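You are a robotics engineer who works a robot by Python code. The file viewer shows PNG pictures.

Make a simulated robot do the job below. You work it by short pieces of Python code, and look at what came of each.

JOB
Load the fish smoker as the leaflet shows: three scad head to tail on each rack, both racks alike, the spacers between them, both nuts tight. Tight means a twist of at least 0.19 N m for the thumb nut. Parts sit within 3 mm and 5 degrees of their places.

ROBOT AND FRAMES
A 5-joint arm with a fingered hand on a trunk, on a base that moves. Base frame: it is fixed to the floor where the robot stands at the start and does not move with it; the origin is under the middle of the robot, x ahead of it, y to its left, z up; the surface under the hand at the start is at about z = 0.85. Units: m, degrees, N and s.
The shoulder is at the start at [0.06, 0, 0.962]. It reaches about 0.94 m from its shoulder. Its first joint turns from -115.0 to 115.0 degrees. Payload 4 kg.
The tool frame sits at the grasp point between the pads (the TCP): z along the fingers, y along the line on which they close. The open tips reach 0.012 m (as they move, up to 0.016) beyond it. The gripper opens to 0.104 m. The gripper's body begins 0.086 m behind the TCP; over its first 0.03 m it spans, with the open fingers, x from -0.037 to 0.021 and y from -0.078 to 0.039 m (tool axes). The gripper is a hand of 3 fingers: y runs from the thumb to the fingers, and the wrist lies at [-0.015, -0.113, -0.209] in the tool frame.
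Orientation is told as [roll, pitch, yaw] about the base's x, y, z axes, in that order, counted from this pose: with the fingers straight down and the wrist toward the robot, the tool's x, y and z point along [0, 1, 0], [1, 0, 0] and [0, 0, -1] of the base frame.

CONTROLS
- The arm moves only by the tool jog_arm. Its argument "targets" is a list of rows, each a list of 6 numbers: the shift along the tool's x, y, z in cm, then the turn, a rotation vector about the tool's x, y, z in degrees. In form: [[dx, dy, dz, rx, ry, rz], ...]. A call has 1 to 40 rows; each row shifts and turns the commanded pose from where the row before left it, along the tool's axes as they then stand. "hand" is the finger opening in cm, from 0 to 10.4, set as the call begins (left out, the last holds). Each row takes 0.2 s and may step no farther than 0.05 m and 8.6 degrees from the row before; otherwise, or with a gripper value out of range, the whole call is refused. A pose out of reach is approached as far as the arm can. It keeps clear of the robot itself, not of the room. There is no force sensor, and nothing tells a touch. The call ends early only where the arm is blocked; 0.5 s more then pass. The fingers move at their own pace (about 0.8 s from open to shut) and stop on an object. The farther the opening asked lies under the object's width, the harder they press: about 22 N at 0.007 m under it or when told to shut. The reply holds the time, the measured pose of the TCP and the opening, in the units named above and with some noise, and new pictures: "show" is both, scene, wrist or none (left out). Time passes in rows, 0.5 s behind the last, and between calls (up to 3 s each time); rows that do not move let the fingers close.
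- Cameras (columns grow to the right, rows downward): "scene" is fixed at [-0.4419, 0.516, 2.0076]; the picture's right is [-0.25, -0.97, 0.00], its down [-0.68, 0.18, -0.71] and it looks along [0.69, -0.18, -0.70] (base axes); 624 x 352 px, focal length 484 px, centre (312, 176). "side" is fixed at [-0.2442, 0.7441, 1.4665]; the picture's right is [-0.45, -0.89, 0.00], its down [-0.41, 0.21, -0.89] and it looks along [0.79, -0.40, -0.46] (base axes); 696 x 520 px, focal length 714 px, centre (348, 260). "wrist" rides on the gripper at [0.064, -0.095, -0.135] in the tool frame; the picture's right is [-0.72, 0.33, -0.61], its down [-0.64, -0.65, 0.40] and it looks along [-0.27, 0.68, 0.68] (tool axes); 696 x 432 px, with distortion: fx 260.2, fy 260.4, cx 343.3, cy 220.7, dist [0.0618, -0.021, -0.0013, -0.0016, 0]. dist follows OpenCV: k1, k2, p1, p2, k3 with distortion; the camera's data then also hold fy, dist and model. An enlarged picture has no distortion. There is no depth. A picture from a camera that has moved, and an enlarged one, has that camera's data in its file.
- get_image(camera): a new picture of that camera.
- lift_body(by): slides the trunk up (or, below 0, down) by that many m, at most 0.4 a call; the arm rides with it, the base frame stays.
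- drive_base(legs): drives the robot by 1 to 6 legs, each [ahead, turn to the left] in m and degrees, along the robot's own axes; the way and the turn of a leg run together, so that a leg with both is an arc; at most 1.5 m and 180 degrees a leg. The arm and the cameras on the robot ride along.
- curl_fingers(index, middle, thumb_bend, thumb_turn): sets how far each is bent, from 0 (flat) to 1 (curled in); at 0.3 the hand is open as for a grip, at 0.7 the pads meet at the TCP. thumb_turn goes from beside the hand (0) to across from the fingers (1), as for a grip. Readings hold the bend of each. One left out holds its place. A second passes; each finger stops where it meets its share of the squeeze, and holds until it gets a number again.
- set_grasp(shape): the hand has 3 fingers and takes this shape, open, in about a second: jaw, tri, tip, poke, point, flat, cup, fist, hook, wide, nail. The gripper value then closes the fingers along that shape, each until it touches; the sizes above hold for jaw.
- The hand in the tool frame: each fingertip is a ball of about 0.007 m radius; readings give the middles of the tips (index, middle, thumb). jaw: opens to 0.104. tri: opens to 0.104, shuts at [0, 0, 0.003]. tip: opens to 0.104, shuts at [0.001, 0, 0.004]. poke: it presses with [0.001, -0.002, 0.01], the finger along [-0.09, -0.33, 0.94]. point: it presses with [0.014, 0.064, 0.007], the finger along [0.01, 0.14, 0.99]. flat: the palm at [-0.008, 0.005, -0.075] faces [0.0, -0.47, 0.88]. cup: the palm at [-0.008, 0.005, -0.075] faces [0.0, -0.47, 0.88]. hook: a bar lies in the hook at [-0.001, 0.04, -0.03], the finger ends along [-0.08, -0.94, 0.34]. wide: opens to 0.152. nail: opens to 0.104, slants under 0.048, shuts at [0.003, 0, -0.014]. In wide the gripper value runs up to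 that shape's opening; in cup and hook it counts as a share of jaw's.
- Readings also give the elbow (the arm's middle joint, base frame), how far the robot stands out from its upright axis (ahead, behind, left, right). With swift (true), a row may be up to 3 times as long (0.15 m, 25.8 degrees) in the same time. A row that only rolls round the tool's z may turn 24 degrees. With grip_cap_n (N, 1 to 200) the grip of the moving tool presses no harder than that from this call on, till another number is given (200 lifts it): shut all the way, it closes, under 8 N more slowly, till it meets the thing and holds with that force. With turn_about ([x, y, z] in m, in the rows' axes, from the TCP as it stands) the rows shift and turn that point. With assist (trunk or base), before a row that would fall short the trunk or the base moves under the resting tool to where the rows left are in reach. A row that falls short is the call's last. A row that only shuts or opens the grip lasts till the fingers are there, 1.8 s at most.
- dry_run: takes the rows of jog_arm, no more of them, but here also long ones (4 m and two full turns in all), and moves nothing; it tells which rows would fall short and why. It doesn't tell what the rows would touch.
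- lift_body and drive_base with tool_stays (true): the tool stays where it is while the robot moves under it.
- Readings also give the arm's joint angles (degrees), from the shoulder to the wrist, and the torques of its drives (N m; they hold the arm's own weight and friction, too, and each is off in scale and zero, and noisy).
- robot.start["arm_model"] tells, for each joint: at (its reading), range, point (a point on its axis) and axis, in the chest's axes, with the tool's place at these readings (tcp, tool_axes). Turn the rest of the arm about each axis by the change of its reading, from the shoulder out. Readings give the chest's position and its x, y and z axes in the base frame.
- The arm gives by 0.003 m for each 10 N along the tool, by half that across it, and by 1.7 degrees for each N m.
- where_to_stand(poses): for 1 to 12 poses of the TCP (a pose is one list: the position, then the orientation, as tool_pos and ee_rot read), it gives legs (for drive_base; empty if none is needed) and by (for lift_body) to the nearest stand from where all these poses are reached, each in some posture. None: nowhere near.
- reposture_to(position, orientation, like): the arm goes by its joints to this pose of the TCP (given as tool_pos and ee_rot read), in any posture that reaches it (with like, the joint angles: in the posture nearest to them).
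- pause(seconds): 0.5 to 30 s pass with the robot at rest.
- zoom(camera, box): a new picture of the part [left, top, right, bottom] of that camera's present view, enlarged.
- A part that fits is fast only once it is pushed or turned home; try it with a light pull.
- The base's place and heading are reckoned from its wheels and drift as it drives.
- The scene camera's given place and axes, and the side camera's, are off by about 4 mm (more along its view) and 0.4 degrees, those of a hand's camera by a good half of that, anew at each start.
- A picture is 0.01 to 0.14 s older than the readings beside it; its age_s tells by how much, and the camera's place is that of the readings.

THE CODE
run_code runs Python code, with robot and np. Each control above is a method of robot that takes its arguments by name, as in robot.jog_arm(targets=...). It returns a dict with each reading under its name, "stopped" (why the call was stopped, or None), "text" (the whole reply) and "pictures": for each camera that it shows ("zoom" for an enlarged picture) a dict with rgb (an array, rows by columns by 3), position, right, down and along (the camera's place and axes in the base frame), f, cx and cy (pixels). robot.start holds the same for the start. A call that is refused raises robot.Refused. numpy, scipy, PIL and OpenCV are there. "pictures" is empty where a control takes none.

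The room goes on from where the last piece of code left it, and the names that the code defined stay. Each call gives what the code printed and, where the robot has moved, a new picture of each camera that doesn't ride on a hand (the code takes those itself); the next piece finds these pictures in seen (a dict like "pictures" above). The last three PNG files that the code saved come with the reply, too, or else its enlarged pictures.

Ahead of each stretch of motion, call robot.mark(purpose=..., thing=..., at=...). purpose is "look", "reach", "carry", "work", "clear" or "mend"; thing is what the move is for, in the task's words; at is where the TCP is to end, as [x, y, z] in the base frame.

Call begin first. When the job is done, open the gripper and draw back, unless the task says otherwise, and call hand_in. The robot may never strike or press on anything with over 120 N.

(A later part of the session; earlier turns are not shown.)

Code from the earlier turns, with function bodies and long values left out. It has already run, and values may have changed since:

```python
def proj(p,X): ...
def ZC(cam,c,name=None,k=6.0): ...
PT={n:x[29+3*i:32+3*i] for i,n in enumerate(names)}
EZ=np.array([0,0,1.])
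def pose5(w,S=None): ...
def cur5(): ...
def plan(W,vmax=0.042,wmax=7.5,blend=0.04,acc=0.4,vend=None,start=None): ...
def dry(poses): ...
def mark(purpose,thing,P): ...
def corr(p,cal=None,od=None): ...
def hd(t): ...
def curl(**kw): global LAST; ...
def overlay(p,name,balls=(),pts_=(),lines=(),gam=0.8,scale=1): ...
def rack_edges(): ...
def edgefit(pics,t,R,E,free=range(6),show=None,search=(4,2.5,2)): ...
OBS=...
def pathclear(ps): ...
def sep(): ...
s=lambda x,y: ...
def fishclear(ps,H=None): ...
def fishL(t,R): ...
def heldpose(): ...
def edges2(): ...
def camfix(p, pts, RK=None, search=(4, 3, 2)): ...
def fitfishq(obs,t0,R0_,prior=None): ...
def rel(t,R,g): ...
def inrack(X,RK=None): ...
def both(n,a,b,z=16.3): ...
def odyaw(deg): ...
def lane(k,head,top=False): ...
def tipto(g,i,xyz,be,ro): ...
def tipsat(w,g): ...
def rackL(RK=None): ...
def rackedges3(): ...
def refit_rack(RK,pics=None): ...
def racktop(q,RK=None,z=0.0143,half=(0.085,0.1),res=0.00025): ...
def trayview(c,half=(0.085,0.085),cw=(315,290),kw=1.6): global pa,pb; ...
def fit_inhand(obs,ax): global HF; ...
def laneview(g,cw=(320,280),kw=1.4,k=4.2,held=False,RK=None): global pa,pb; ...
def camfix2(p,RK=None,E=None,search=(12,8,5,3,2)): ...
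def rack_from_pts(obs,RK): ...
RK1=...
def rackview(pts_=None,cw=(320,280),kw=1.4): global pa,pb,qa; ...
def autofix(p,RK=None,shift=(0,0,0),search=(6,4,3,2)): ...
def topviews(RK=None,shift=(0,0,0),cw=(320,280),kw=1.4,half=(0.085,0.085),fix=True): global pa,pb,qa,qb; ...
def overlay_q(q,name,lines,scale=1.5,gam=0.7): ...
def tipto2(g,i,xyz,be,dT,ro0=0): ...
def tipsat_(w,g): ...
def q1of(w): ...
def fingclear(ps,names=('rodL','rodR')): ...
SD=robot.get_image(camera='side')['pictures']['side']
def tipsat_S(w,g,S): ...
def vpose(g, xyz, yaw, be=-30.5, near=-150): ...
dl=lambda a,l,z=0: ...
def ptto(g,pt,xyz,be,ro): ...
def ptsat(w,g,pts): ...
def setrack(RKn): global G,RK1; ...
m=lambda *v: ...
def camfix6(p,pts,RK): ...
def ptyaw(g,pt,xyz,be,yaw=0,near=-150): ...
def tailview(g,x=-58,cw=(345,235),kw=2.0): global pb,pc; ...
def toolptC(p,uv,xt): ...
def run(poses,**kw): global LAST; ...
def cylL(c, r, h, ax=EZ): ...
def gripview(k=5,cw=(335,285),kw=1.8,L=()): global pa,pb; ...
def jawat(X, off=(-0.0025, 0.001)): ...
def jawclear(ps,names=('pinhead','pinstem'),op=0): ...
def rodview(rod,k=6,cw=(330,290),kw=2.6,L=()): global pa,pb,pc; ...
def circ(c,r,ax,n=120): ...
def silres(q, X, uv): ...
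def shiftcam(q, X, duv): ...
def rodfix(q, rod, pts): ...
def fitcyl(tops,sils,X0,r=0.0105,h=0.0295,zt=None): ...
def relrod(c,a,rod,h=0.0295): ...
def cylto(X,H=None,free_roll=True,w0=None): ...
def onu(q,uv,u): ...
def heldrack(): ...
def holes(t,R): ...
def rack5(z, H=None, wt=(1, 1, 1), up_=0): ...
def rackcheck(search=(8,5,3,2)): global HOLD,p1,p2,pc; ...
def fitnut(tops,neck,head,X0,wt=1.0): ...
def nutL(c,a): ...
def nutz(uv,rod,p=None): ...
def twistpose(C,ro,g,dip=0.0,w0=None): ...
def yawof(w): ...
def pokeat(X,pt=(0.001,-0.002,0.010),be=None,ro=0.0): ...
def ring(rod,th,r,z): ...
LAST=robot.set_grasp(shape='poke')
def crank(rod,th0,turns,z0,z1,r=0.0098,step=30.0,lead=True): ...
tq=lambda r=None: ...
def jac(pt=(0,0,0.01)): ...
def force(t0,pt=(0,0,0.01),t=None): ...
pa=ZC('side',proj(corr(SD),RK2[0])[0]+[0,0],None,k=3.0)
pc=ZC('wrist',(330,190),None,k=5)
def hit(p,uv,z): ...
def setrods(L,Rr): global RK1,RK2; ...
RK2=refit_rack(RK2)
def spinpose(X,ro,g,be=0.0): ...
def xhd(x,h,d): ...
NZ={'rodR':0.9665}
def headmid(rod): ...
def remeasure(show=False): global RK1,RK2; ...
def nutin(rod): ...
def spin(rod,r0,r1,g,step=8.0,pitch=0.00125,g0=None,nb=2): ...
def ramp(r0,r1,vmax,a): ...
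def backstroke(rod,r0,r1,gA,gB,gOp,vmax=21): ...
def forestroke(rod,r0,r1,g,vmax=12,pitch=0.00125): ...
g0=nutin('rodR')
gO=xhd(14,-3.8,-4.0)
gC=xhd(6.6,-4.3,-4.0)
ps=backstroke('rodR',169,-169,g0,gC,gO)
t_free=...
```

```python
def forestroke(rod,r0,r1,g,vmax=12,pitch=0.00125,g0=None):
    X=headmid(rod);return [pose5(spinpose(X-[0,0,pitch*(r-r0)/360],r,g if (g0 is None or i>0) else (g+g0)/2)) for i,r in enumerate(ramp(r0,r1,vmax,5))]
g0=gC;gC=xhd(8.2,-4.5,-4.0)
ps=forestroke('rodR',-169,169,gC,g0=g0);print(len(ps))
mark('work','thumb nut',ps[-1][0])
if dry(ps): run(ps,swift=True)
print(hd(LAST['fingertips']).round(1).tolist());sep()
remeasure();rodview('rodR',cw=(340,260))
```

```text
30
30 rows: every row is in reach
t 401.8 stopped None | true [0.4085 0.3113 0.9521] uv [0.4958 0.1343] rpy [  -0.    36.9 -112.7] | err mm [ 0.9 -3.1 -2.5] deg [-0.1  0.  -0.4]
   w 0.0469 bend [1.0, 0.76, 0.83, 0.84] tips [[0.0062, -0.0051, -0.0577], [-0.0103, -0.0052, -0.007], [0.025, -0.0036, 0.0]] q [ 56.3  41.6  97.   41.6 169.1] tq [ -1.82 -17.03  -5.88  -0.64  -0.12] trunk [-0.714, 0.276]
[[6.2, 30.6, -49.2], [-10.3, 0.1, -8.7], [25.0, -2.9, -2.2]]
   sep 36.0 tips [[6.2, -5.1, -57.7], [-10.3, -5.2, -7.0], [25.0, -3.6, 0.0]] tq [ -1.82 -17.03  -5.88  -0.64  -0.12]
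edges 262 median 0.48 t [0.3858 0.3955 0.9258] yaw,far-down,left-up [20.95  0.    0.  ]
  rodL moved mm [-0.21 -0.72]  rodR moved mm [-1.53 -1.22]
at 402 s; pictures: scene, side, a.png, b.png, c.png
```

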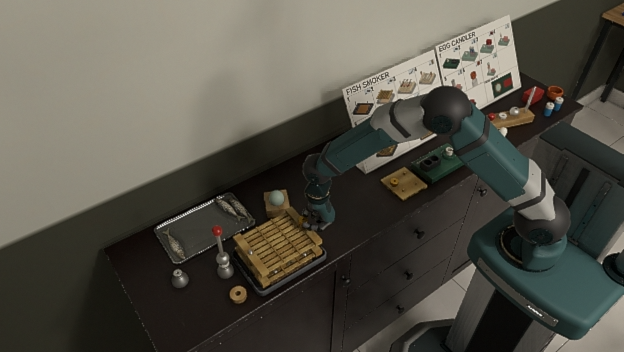

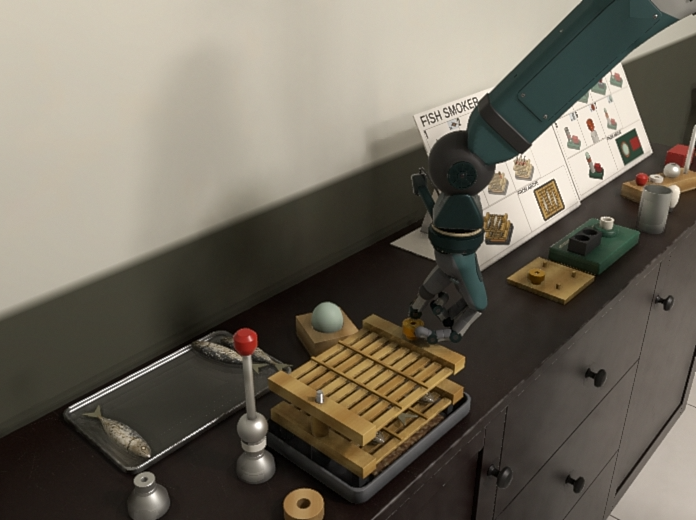

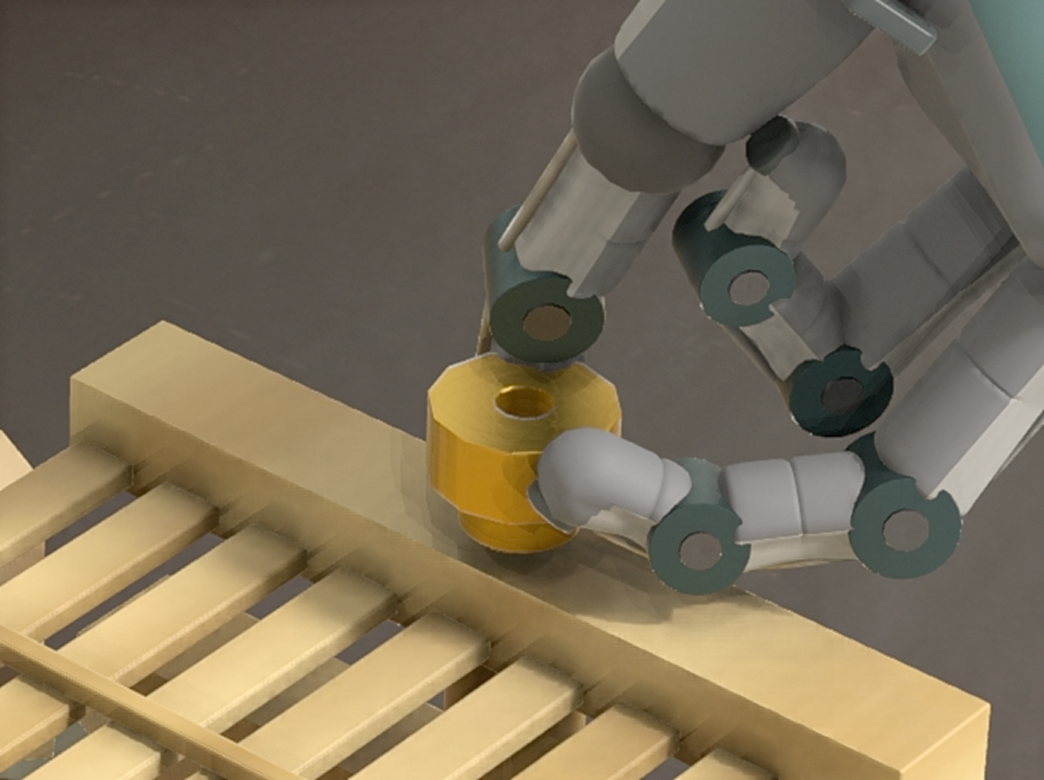

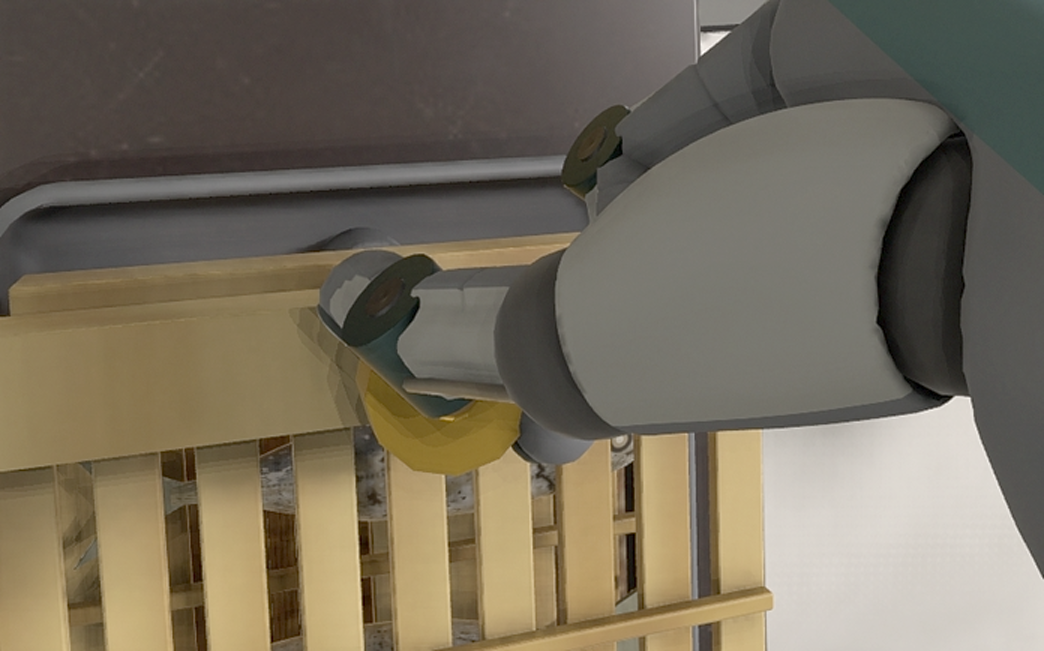

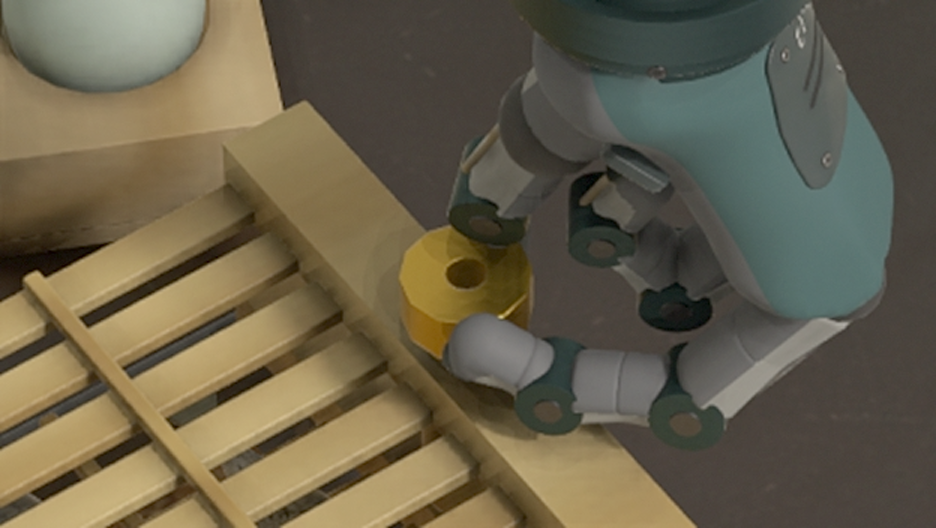

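```python
def nutz(uv,rod,p=None):
    q=corr(p or pa);zs=np.linspace(0.955,0.985,601);pr=proj(q,np.c_[np.tile(PT[rod][:2],(601,1)),zs]);i=np.argmin(abs(pr[:,1]-uv[1]));print('nut top z %.4f gap %.2f mm, col err %.1f px'%(zs[i],1000*(zs[i]-0.9613),uv[0]-pr[i,0]));return zs[i]
NZ['rodR']=nutz(s(524.5,402),'rodR')
def cycle(rod,ra,rb,rc,turn=0.85,fw=True):
    global t_free
    g0=nutin(rod);ps=backstroke(rod,ra,rb,g0,gC,gO)
    if not dry(ps): return
    mark('reach','thumb nut',ps[-1][0])
    curl(thumb_bend=0.68,thumb_turn=0.70)
    if LAST['fingertips'][2][0]<0.033: print('thumb not open');return
    if not run(ps,swift=True): return
    t_free=tq();print(hd(LAST['fingertips']).round(1).tolist())
    curl(thumb_bend=0.695,thumb_turn=turn);sep()
    if not fw: return
    ps=forestroke(rod,rb,rc,gC);mark('work','thumb nut',ps[-1][0])
    run(ps,swift=True);print(hd(LAST['fingertips']).round(1).tolist());sep()
gC=xhd(8.5,-3.8,-4.2)
cycle('rodR',169,-169,169)
remeasure();rodview('rodR',cw=(340,260))
```

```text
nut top z 0.9647 gap 3.40 mm, col err 0.0 px
nut in hand x,h,d [[ 7.3 -2.8 -4.1]]
21 rows: every row is in reach
bend [1.0, 0.77, 0.68, 0.72] w 0.0565 stopped None tips [[0.0062, -0.0051, -0.0577], [-0.0103, -0.0067, -0.0077], [0.0406, -0.0249, 0.0009]]
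   x,h,d [[6.2, 30.6, -49.2], [-10.3, -0.7, -10.2], [40.6, -20.4, -14.3]]
t 407.6 stopped None | true [0.4065 0.3155 0.9537] uv [0.4954 0.139 ] rpy [   0.    37.2 -132.6] | err mm [-0.1 -1.7 -0.8] deg [ 0.1 -0.1  0.1]
   w 0.0503 bend [1.0, 0.75, 0.35, 0.74] tips [[0.0062, -0.0051, -0.0577], [-0.0091, -0.0022, -0.0065], [0.0381, -0.0155, -0.0022]] q [  54.5   42.3   95.5   42.  -169.3] tq [  0.42 -17.24  -4.81   0.12   0.1 ] trunk [-0.714, 0.276]
[[6.2, 30.6, -49.2], [-9.1, 2.2, -6.5], [38.1, -11.1, -11.1]]
bend [1.0, 0.75, 0.38, 0.92] w 0.0508 stopped None tips [[0.0062, -0.0051, -0.0577], [-0.0101, -0.0014, -0.0047], [0.0189, -0.0216, 0.0049]]
   x,h,d [[6.2, 30.6, -49.2], [-10.1, 1.7, -4.6], [18.9, -20.2, -9.1]]
   sep 36.6 tips [[6.2, -5.1, -57.7], [-10.1, -1.4, -4.7], [18.9, -21.6, 4.9]] tq [ -2.36 -14.53  -3.1    0.58  -0.05]
t 415.4 stopped None | true [0.408  0.3134 0.9538] uv [0.4961 0.1364] rpy [  -0.    37.1 -112.5] | err mm [ 1.9 -0.5  0.5] deg [ 0.1 -0.  -0.3]
   w 0.0492 bend [1.0, 0.75, 0.35, 0.84] tips [[0.0062, -0.0051, -0.0577], [-0.0113, -0.0048, -0.0063], [0.0228, -0.0159, 0.0036]] q [ 56.2  41.6  97.1  41.1 169.1] tq [ -1.42 -15.16  -3.11   0.72   0.  ] trunk [-0.714, 0.276]
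[[6.2, 30.6, -49.2], [-11.3, -0.0, -7.9], [22.8, -14.9, -6.7]]
   sep 37.2 tips [[6.2, -5.1, -57.7], [-11.3, -4.8, -6.3], [22.8, -15.9, 3.6]] tq [ -1.42 -15.16  -3.11   0.72   0.  ]
edges 264 median 0.5 t [0.3852 0.395  0.9258] yaw,far-down,left-up [20.8  0.   0. ]
  rodL moved mm [-0.43 -0.51]  rodR moved mm [-0.83 -0.67]
at 415 s; pictures: scene, side, a.png, b.png, c.png
```

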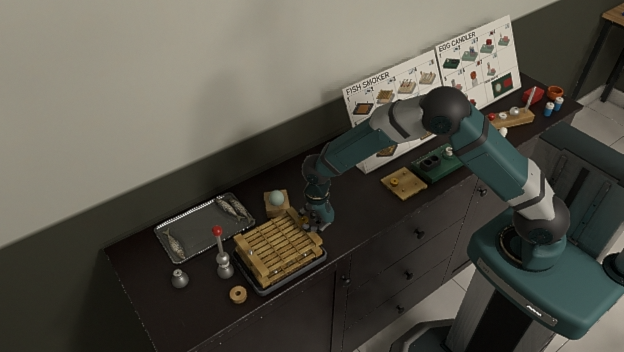

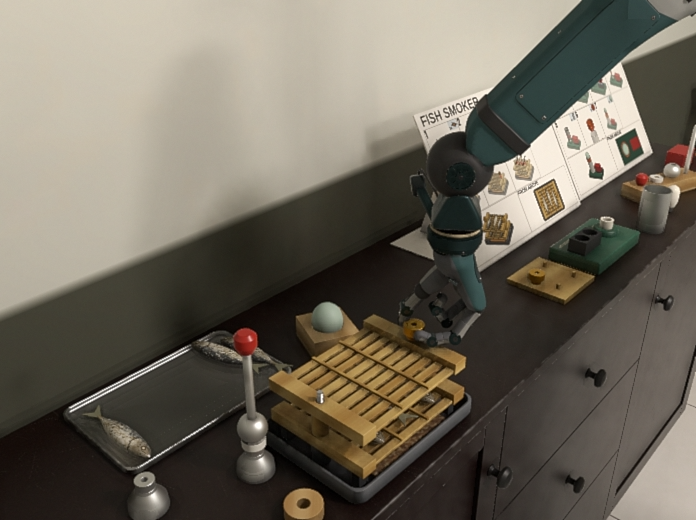

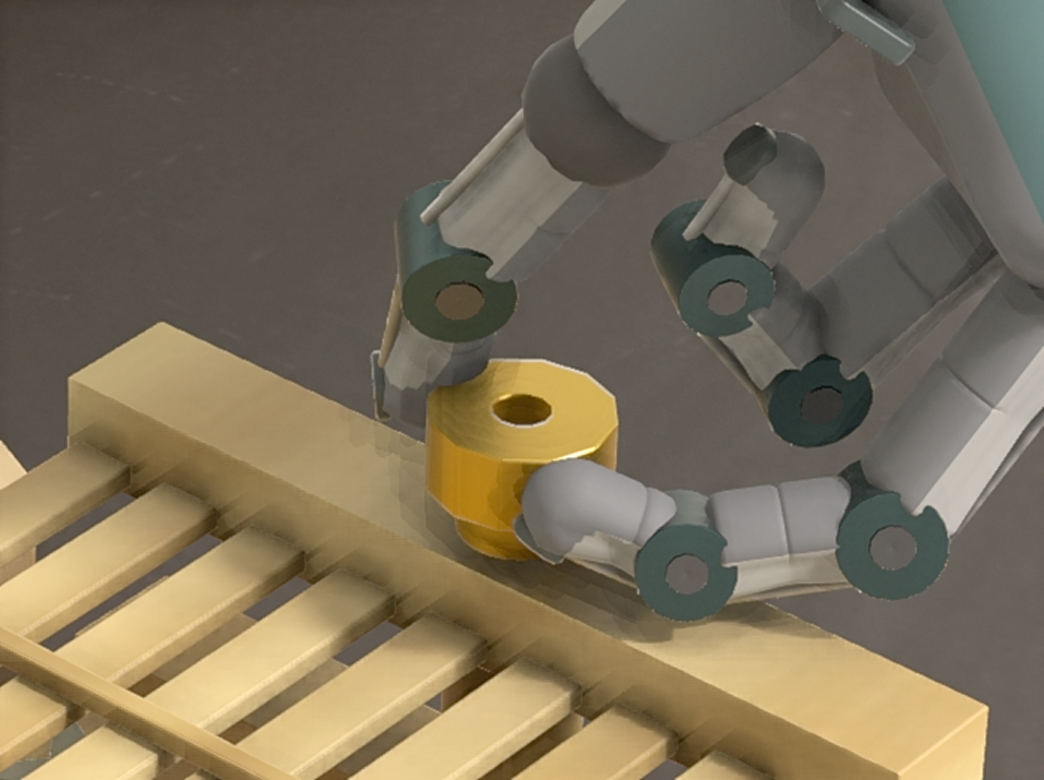

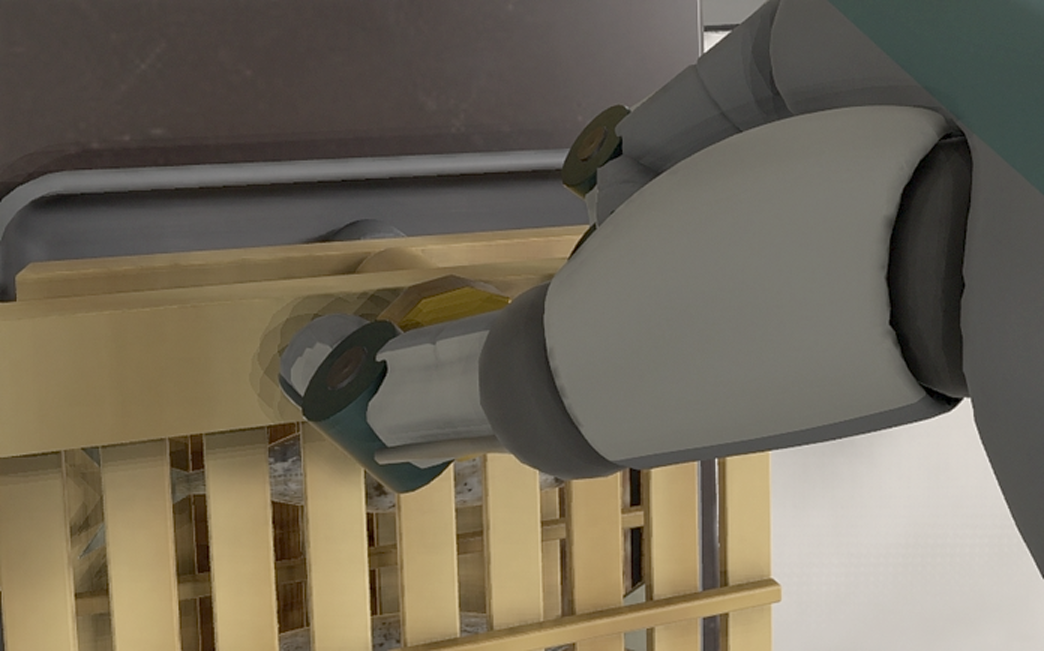

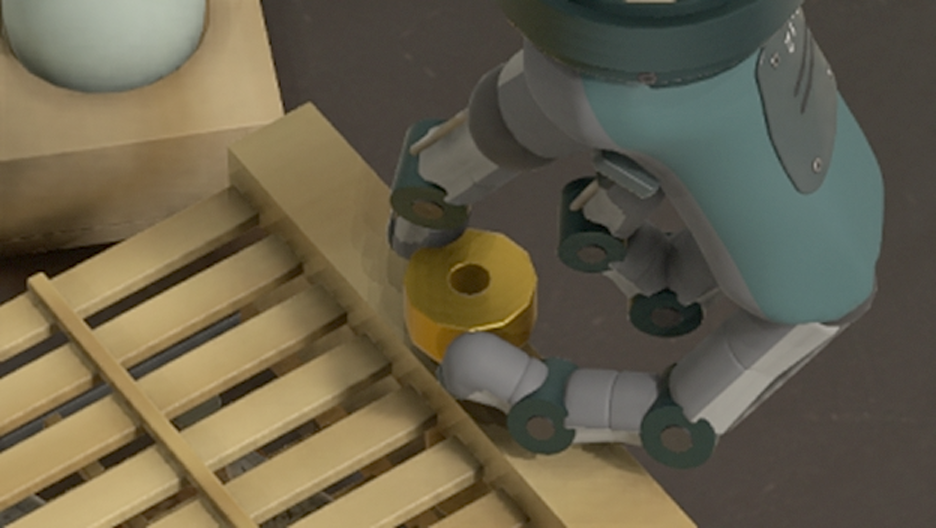

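```python
NZ['rodR']=nutz(s(522.5,409.5),'rodR')
P,R=pose5(cur5());q=corr(pa)
for nm,uv in (('DIP',s(686,572)),('PIP',s(893,547))):
    d=q['along']+q['right']*(uv[0]-q['cx'])/q['f']+q['down']*(uv[1]-q['cy'])/q['f'];o=R.T@(q['position']-P);dd=R.T@d
    v=o+dd*(-0.0185-o[0])/dd[0];print(nm,hd([v]).round(1),'above rail',1000*((P+R@v)[2]-0.9413))
cycle('rodR',169,-169,169)
remeasure();rodview('rodR',cw=(340,260))
```

```text
nut top z 0.9637 gap 2.40 mm, col err 0.2 px
DIP [[-18.5  16.5   0.9]] above rail 11.12781730073098
PIP [[-18.5  46.   -1.6]] above rail 13.634676555352332
nut in hand x,h,d [[ 8.  -2.9 -4.4]]
21 rows: every row is in reach
bend [1.0, 0.75, 0.35, 0.74] w 0.0547 stopped None tips [[0.0062, -0.0051, -0.0577], [-0.0101, -0.0021, -0.0051], [0.0404, -0.0271, -0.0006]]
   x,h,d [[6.2, 30.6, -49.2], [-10.1, 1.4, -5.3], [40.4, -21.3, -16.8]]
t 420.7 stopped None | true [0.4045 0.3159 0.9515] uv [0.4938 0.1401] rpy [  -0.1   37.4 -132.4] | err mm [-1.2 -0.6 -2. ] deg [ 0.4 -0.2  0.3]
   w 0.0547 bend [1.0, 0.75, 0.36, 0.73] tips [[0.0062, -0.0051, -0.0577], [-0.0101, -0.0021, -0.0051], [0.0404, -0.0271, -0.0006]] q [  54.4   42.3   95.9   41.6 -169.4] tq [  0.16 -17.2   -4.8    0.11   0.09] trunk [-0.714, 0.276]
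[[6.2, 30.6, -49.2], [-10.1, 1.4, -5.3], [40.4, -21.3, -16.8]]
bend [1.0, 0.75, 0.38, 0.9] w 0.0502 stopped None tips [[0.0062, -0.0051, -0.0577], [-0.0098, -0.003, -0.0046], [0.0216, -0.0187, 0.0039]]
   x,h,d [[6.2, 30.6, -49.2], [-9.8, 0.4, -5.5], [21.6, -17.3, -8.1]]
   sep 36.1 tips [[6.2, -5.1, -57.7], [-9.8, -3.0, -4.6], [21.6, -18.7, 3.9]] tq [ -1.73 -15.    -3.36   0.74   0.04]
t 428.8 stopped None | true [0.4056 0.3126 0.9523] uv [0.4936 0.1366] rpy [   0.    36.9 -112.1] | err mm [ 0.4 -0.7 -0. ] deg [-0.1  0.   0.1]
   w 0.0492 bend [1.0, 0.75, 0.36, 0.83] tips [[0.0062, -0.0051, -0.0577], [-0.0088, -0.0019, -0.0051], [0.0258, -0.0142, 0.0022]] q [ 56.   41.6  97.4  41.  168.8] tq [ -1.37 -18.25  -4.5    0.34   0.09] trunk [-0.714, 0.276]
[[6.2, 30.6, -49.2], [-8.8, 1.6, -5.2], [25.8, -12.7, -6.8]]
   sep 37.4 tips [[6.2, -5.1, -57.7], [-8.8, -1.9, -5.1], [25.8, -14.2, 2.2]] tq [ -1.37 -18.25  -4.5    0.34   0.09]
edges 260 median 0.49 t [0.3841 0.3939 0.9258] yaw,far-down,left-up [20.27  0.    0.  ]
  rodL moved mm [-0.3  -0.74]  rodR moved mm [-1.82 -1.3 ]
at 429 s; pictures: scene, side, a.png, b.png, c.png
```

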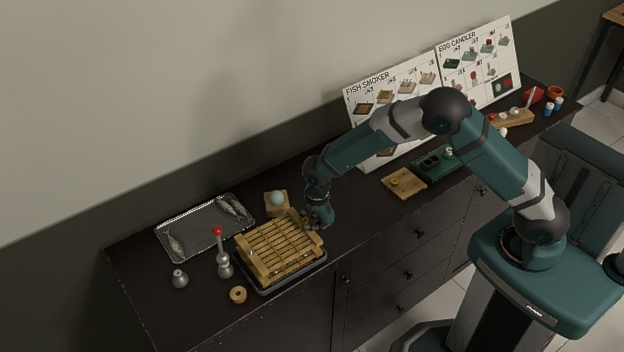

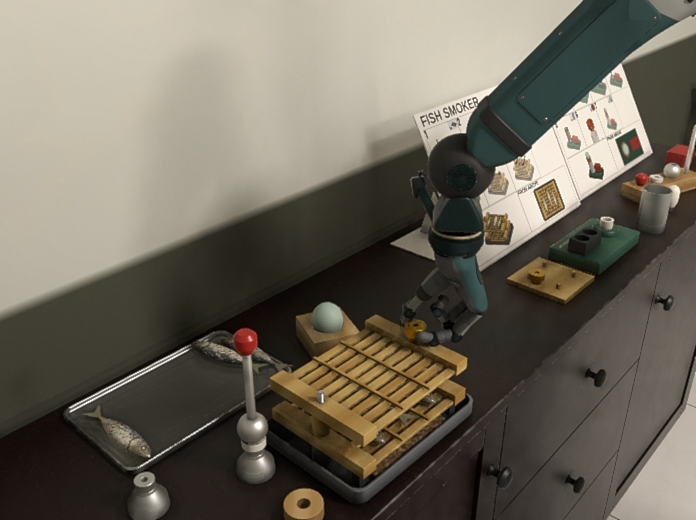

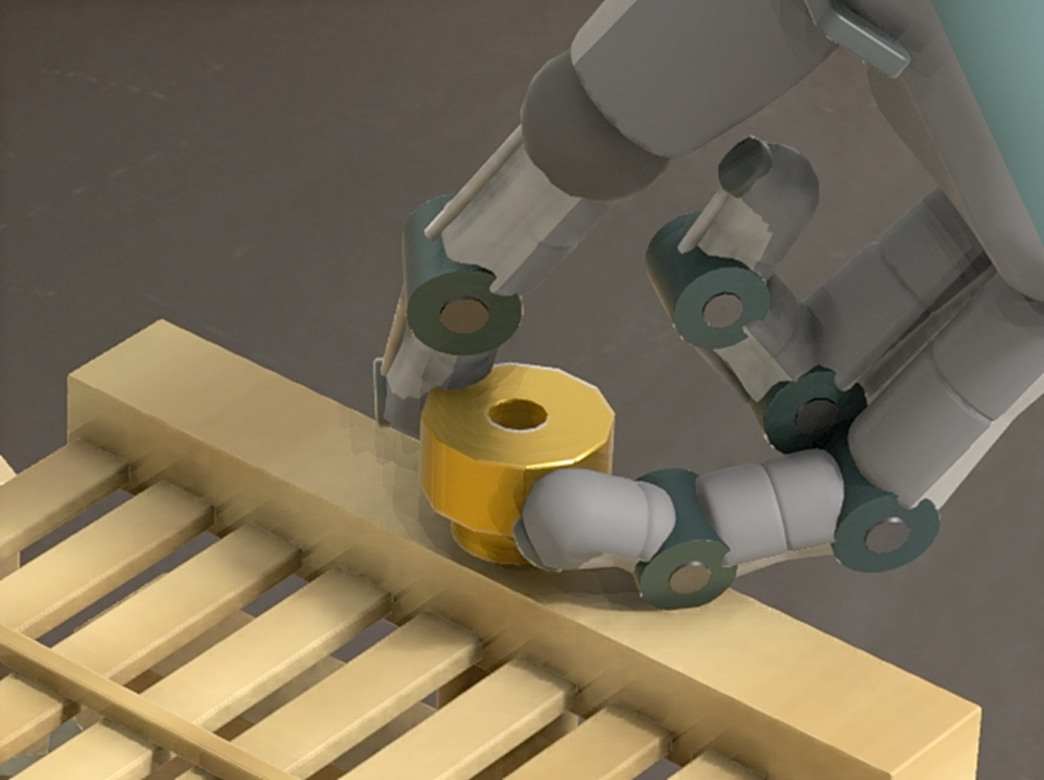

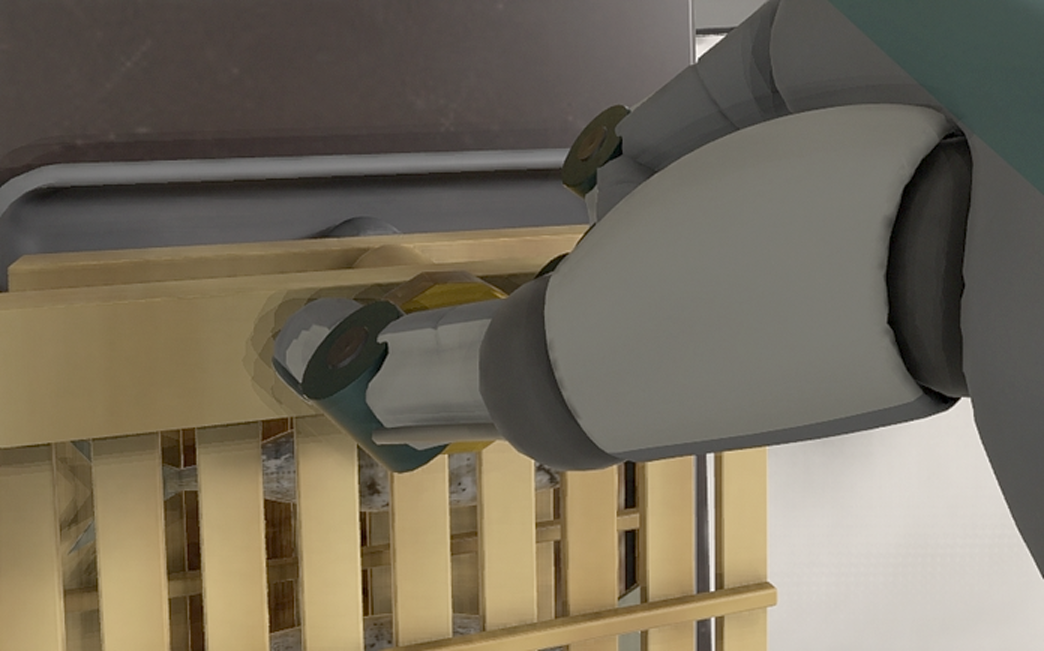

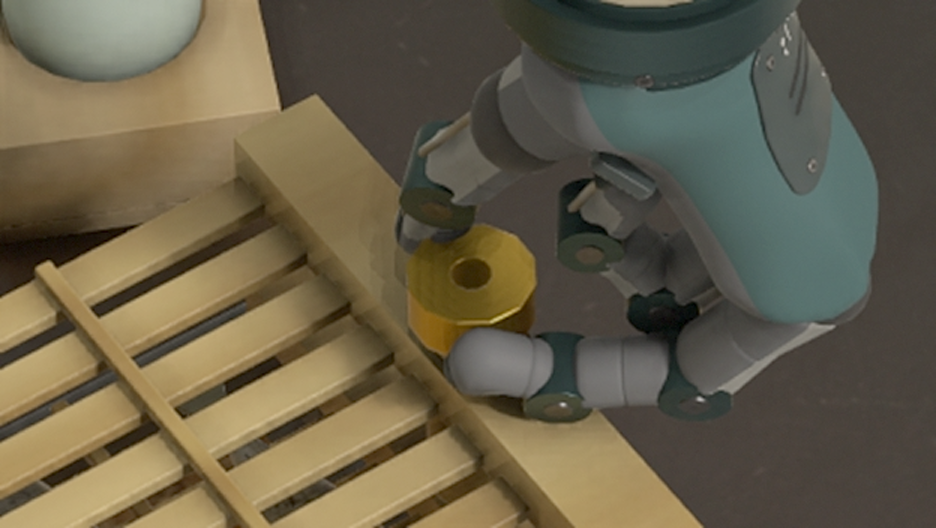

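```python
NZ['rodR']=nutz(s(517.5,414),'rodR')
DB=np.array([0.0018,0.0010,0])
def headmid(rod): return np.r_[PT[rod][:2],NZ[rod]-0.006]+DB
def tqavg(n=8):
    T=[tq(robot.get_image(camera='scene')) for i in range(n)];return np.mean(T,0),np.std(T,0)
r_=robot.get_image(camera='scene');print(r_.keys(),r_.get('time_s'),LAST['time_s'])
gC=xhd(8.5,-3.8,-3.6);gO=xhd(14,-3.8,-3.8)
cycle('rodR',169,-169,140)
remeasure();rodview('rodR',cw=(340,260))
```

```text
nut top z 0.9628 gap 1.50 mm, col err -0.6 px
dict_keys(['stopped', 'text', 'taken', 'pictures']) None 428.8
nut in hand x,h,d [[ 8.6 -3.5 -4.5]]
21 rows: every row is in reach
bend [1.0, 0.75, 0.33, 0.73] w 0.0541 stopped None tips [[0.0062, -0.0051, -0.0577], [-0.0095, -0.0034, -0.0054], [0.0402, -0.0239, -0.0016]]
   x,h,d [[6.2, 30.6, -49.2], [-9.5, 0.5, -6.4], [40.2, -18.1, -15.7]]
t 434.8 stopped None | true [0.4045 0.3146 0.9537] uv [0.4933 0.1389] rpy [   0.    37.  -132.2] | err mm [-1.2 -1.6  0.5] deg [ 0.  -0.   0.5]
   w 0.0541 bend [1.0, 0.75, 0.33, 0.73] tips [[0.0062, -0.0051, -0.0577], [-0.0095, -0.0034, -0.0054], [0.0402, -0.0239, -0.0016]] q [  54.4   42.3   95.7   41.9 -169.4] tq [  0.32 -17.63  -5.25   0.2    0.08] trunk [-0.714, 0.276]
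[[6.2, 30.6, -49.2], [-9.5, 0.5, -6.4], [40.2, -18.1, -15.7]]
bend [1.0, 0.75, 0.7, 0.88] w 0.0519 stopped None tips [[0.0062, -0.0051, -0.0577], [-0.0095, -0.0034, -0.0054], [0.0211, -0.0236, 0.0048]]
   x,h,d [[6.2, 30.6, -49.2], [-9.5, 0.5, -6.4], [21.1, -21.7, -10.4]]
   sep 38.1 tips [[6.2, -5.1, -57.7], [-9.5, -3.4, -5.4], [21.1, -23.6, 4.8]] tq [  0.16 -15.63  -3.4    0.61   0.11]
t 442.1 stopped None | true [0.4057 0.31   0.9546] uv [0.4926 0.1341] rpy [ -0.   37.  -85.2] | err mm [-0.6  1.2  2.5] deg [0.  0.  0.4]
   w 0.0489 bend [1.0, 0.77, 0.36, 0.85] tips [[0.0062, -0.0051, -0.0577], [-0.0103, -0.0077, -0.0106], [0.0225, -0.0152, 0.0023]] q [ 58.2  41.1  97.7  41.1 139.6] tq [  1.02 -10.48   0.88   1.73   0.19] trunk [-0.714, 0.276]
[[6.2, 30.6, -49.2], [-10.3, 0.2, -13.1], [22.5, -13.5, -7.3]]
   sep 36.0 tips [[6.2, -5.1, -57.7], [-10.3, -7.7, -10.6], [22.5, -15.2, 2.3]] tq [  1.02 -10.48   0.88   1.73   0.19]
edges 272 median 0.5 t [0.3845 0.393  0.9258] yaw,far-down,left-up [19.71  0.    0.  ]
  rodL moved mm [ 1.16 -0.6 ]  rodR moved mm [-0.43 -1.17]
at 442 s; pictures: scene, side, a.png, b.png, c.png
```

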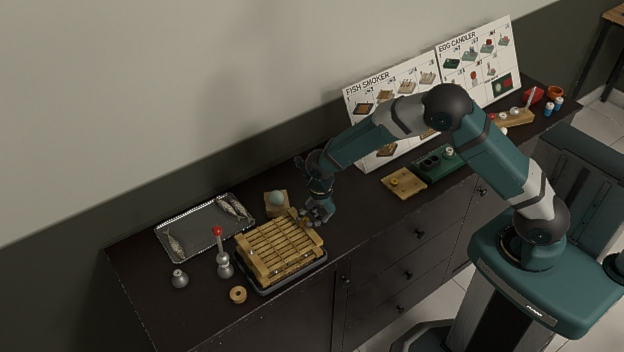

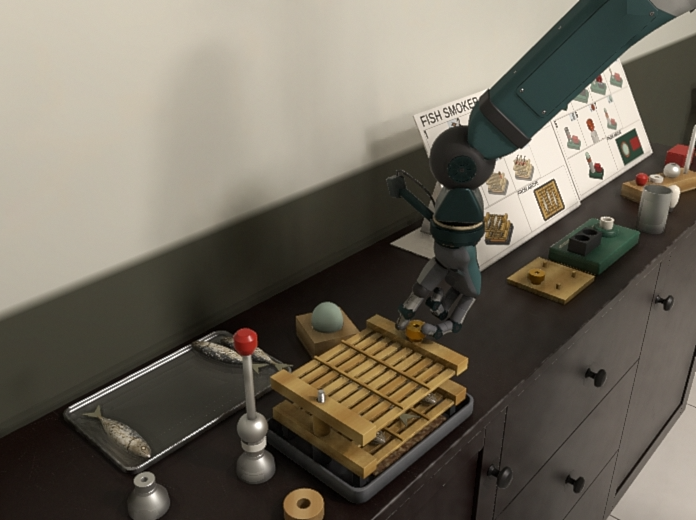

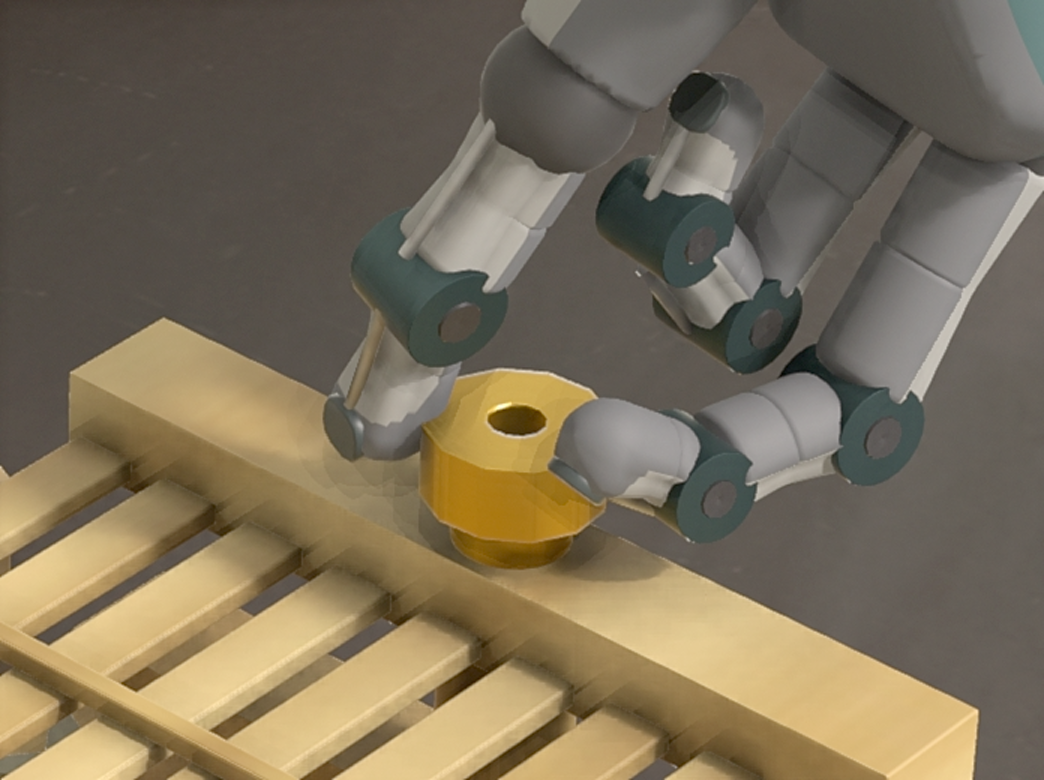

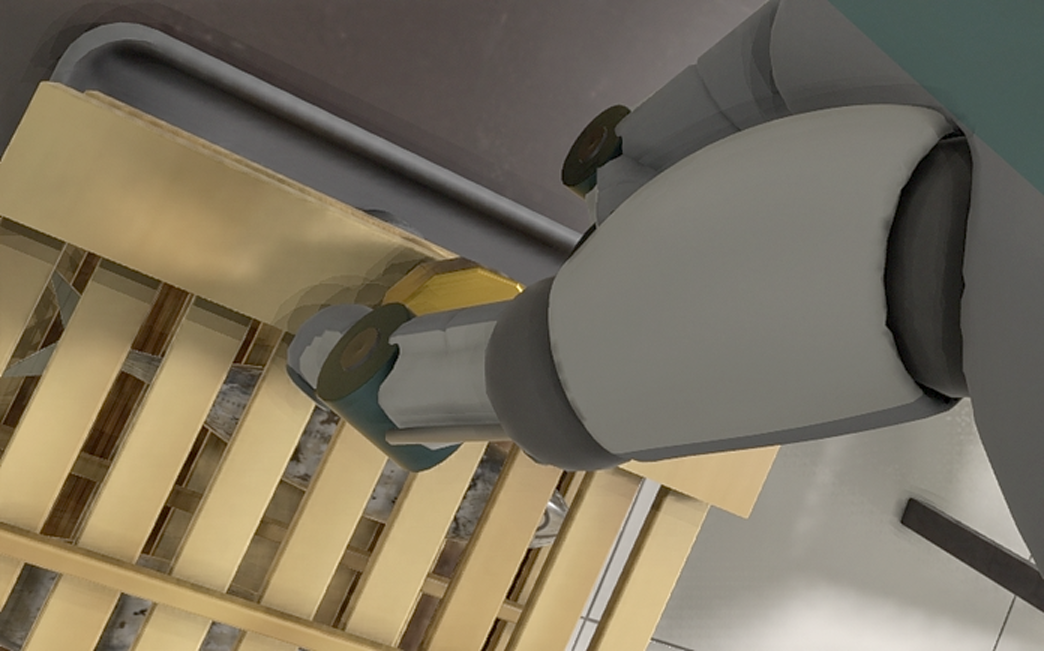

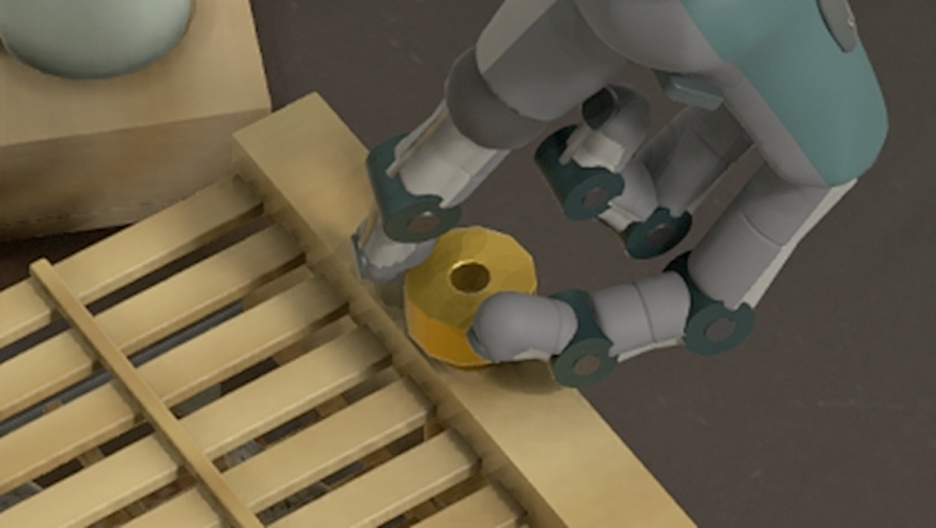

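```python
NZ['rodR']=nutz(s(517,420),'rodR')
force([0.25,-16.8,-4.7,0.13,0.08])
c_=np.r_[PT['rodR'][:2],0.9413]
pz=ZC('side',proj(corr(SD),c_+[0,0,0.006])[0],None,k=14)
overlay(pz,'a.png',scale=1.5,gam=0.55)
overlay(pz,'b.png',scale=1.5,gam=0.55,lines=nutL(c_+[0,0,0.02],EZ))
```

```text
nut top z 0.9617 gap 0.40 mm, col err -0.4 px
force on hand: world [1.  5.3 9.9] tool [  1.4 -10.1  -4.8] res [-0.39 -0.42  0.2  -0.    0.09]
at 442 s; pictures: a.png, b.png
```

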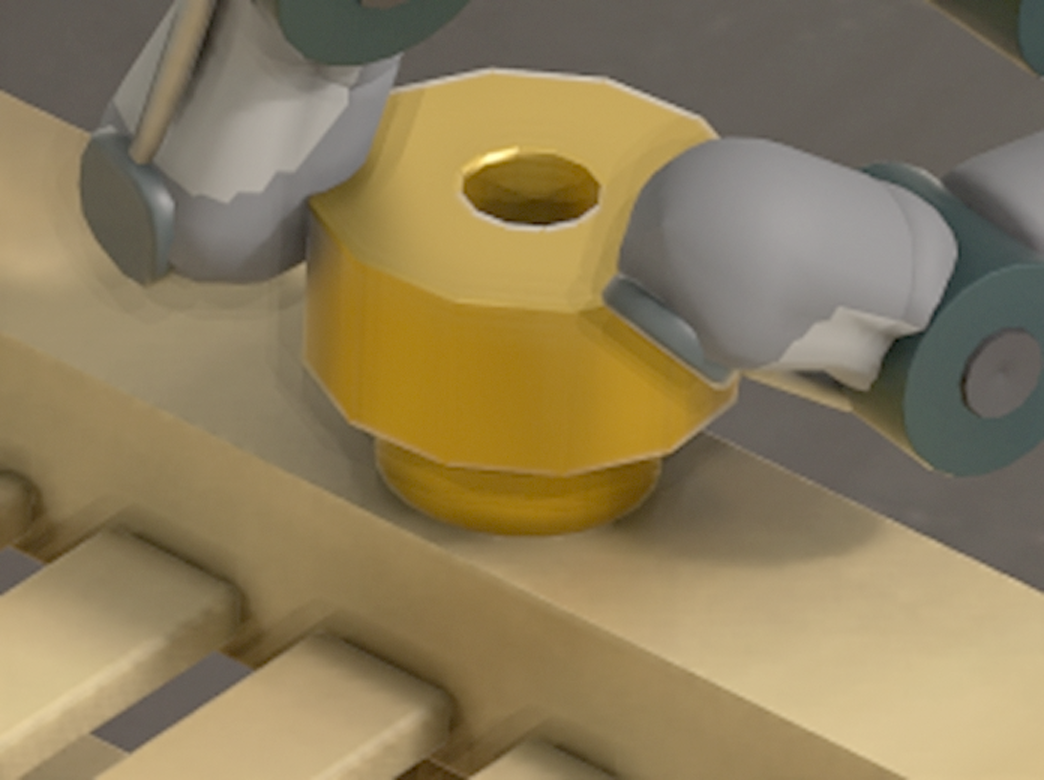

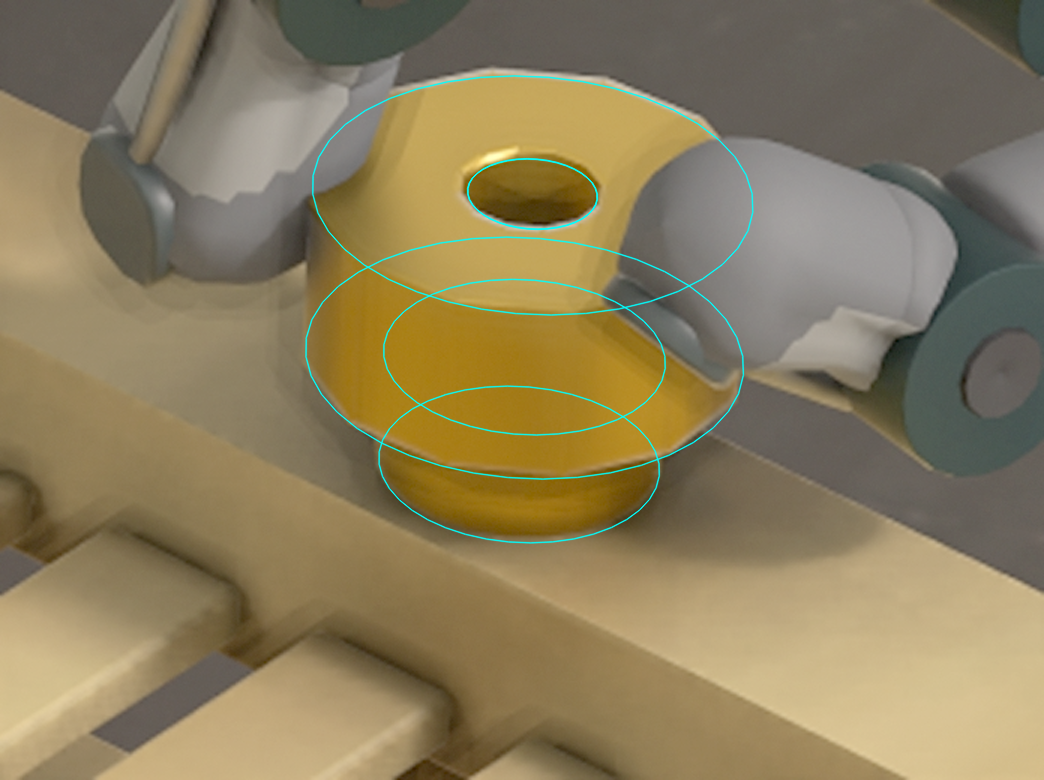

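```python
gJ=np.array([-0.0034,-0.0006,0.0034])
CJ=lambda rod,dz=0:np.r_[PT[rod][:2],NZ[rod]-0.0055+dz]
w0=cur5();wS=twistpose(CJ('rodR',0.024),-42,gJ,w0=np.r_[CJ('rodR'),45,-42]);print(wS)
w1=w0+[0,0,0.012,0,-2];w2=w0+[0,0,0.034,6,-25];w3=wS+[0,0,0.010,-8,25]
ps=plan([w1,w2,w3,wS],wmax=14,vmax=0.03,blend=0.01);print(len(ps));pathclear(ps)
print([round(1000*(min((P+R@np.array(t))[2] for t in ([0.005,0.022,0.004],[-0.011,0.0,-0.005],[-0.011,0.03,-0.03]))-0.009-0.9617)) for P,R in ps])
if dry(ps):
    mark('clear','thumb nut',wS)
    curl(index=0.62,thumb_bend=0.66,thumb_turn=0.72)
    run(ps,swift=True)
    LAST=robot.set_grasp(shape='jaw');print(LAST['bend'],LAST['fingertips'])
remeasure();rodview('rodR')
```

```text
[  0.4077   0.3117   0.9816  45.3954 -42.    ]
16
clearance (0.051, 'thumb', 'rodR', 'D', 0.511, 'q6', 47) max D 0.511 q6 -12 47
[-27, -16, -2, 0, 2, 4, 6, 8, 10, 12, 14, 15, 15, 10, 6, 5]
16 rows: every row is in reach
bend [0.87, 0.76, 0.62, 0.77] w 0.0357 stopped None tips [[0.0069, -0.0041, -0.0368], [-0.0099, -0.0036, -0.006], [0.0365, -0.0229, -0.0007]]
   x,h,d [[6.9, 18.9, -31.9], [-9.9, 0.7, -7.0], [36.5, -17.9, -14.3]]
t 446.9 stopped None | true [0.4065 0.3106 0.9802] uv [0.4936 0.1344] rpy [-28.6  -0.2  89.2] | err mm [-1.2 -1.1 -1.4] deg [ 0.2 -0.2 -0.1]
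   w 0.0362 bend [0.62, 0.75, 0.62, 0.76] tips [[0.006, 0.0166, 0.0041], [-0.0099, -0.0026, -0.0054], [0.0365, -0.0229, -0.0007]] q [ 55.8  32.  120.6 -18.1 -42.1] tq [  0.1  -14.04  -4.17  -0.61   0.06] trunk [-0.714, 0.276]
[0.31, 0.32, 0.34, 0.95] [[0.0065, 0.058, 0.0031], [-0.0112, 0.0558, 0.0044], [0.005, -0.0586, 0.0015]]
edges 271 median 0.51 t [0.3845 0.393  0.9258] yaw,far-down,left-up [19.71  0.    0.  ]
  rodL moved mm [-0.01 -0.02]  rodR moved mm [-0.01 -0.02]
at 448 s; pictures: scene, side, a.png, b.png, c.png
```

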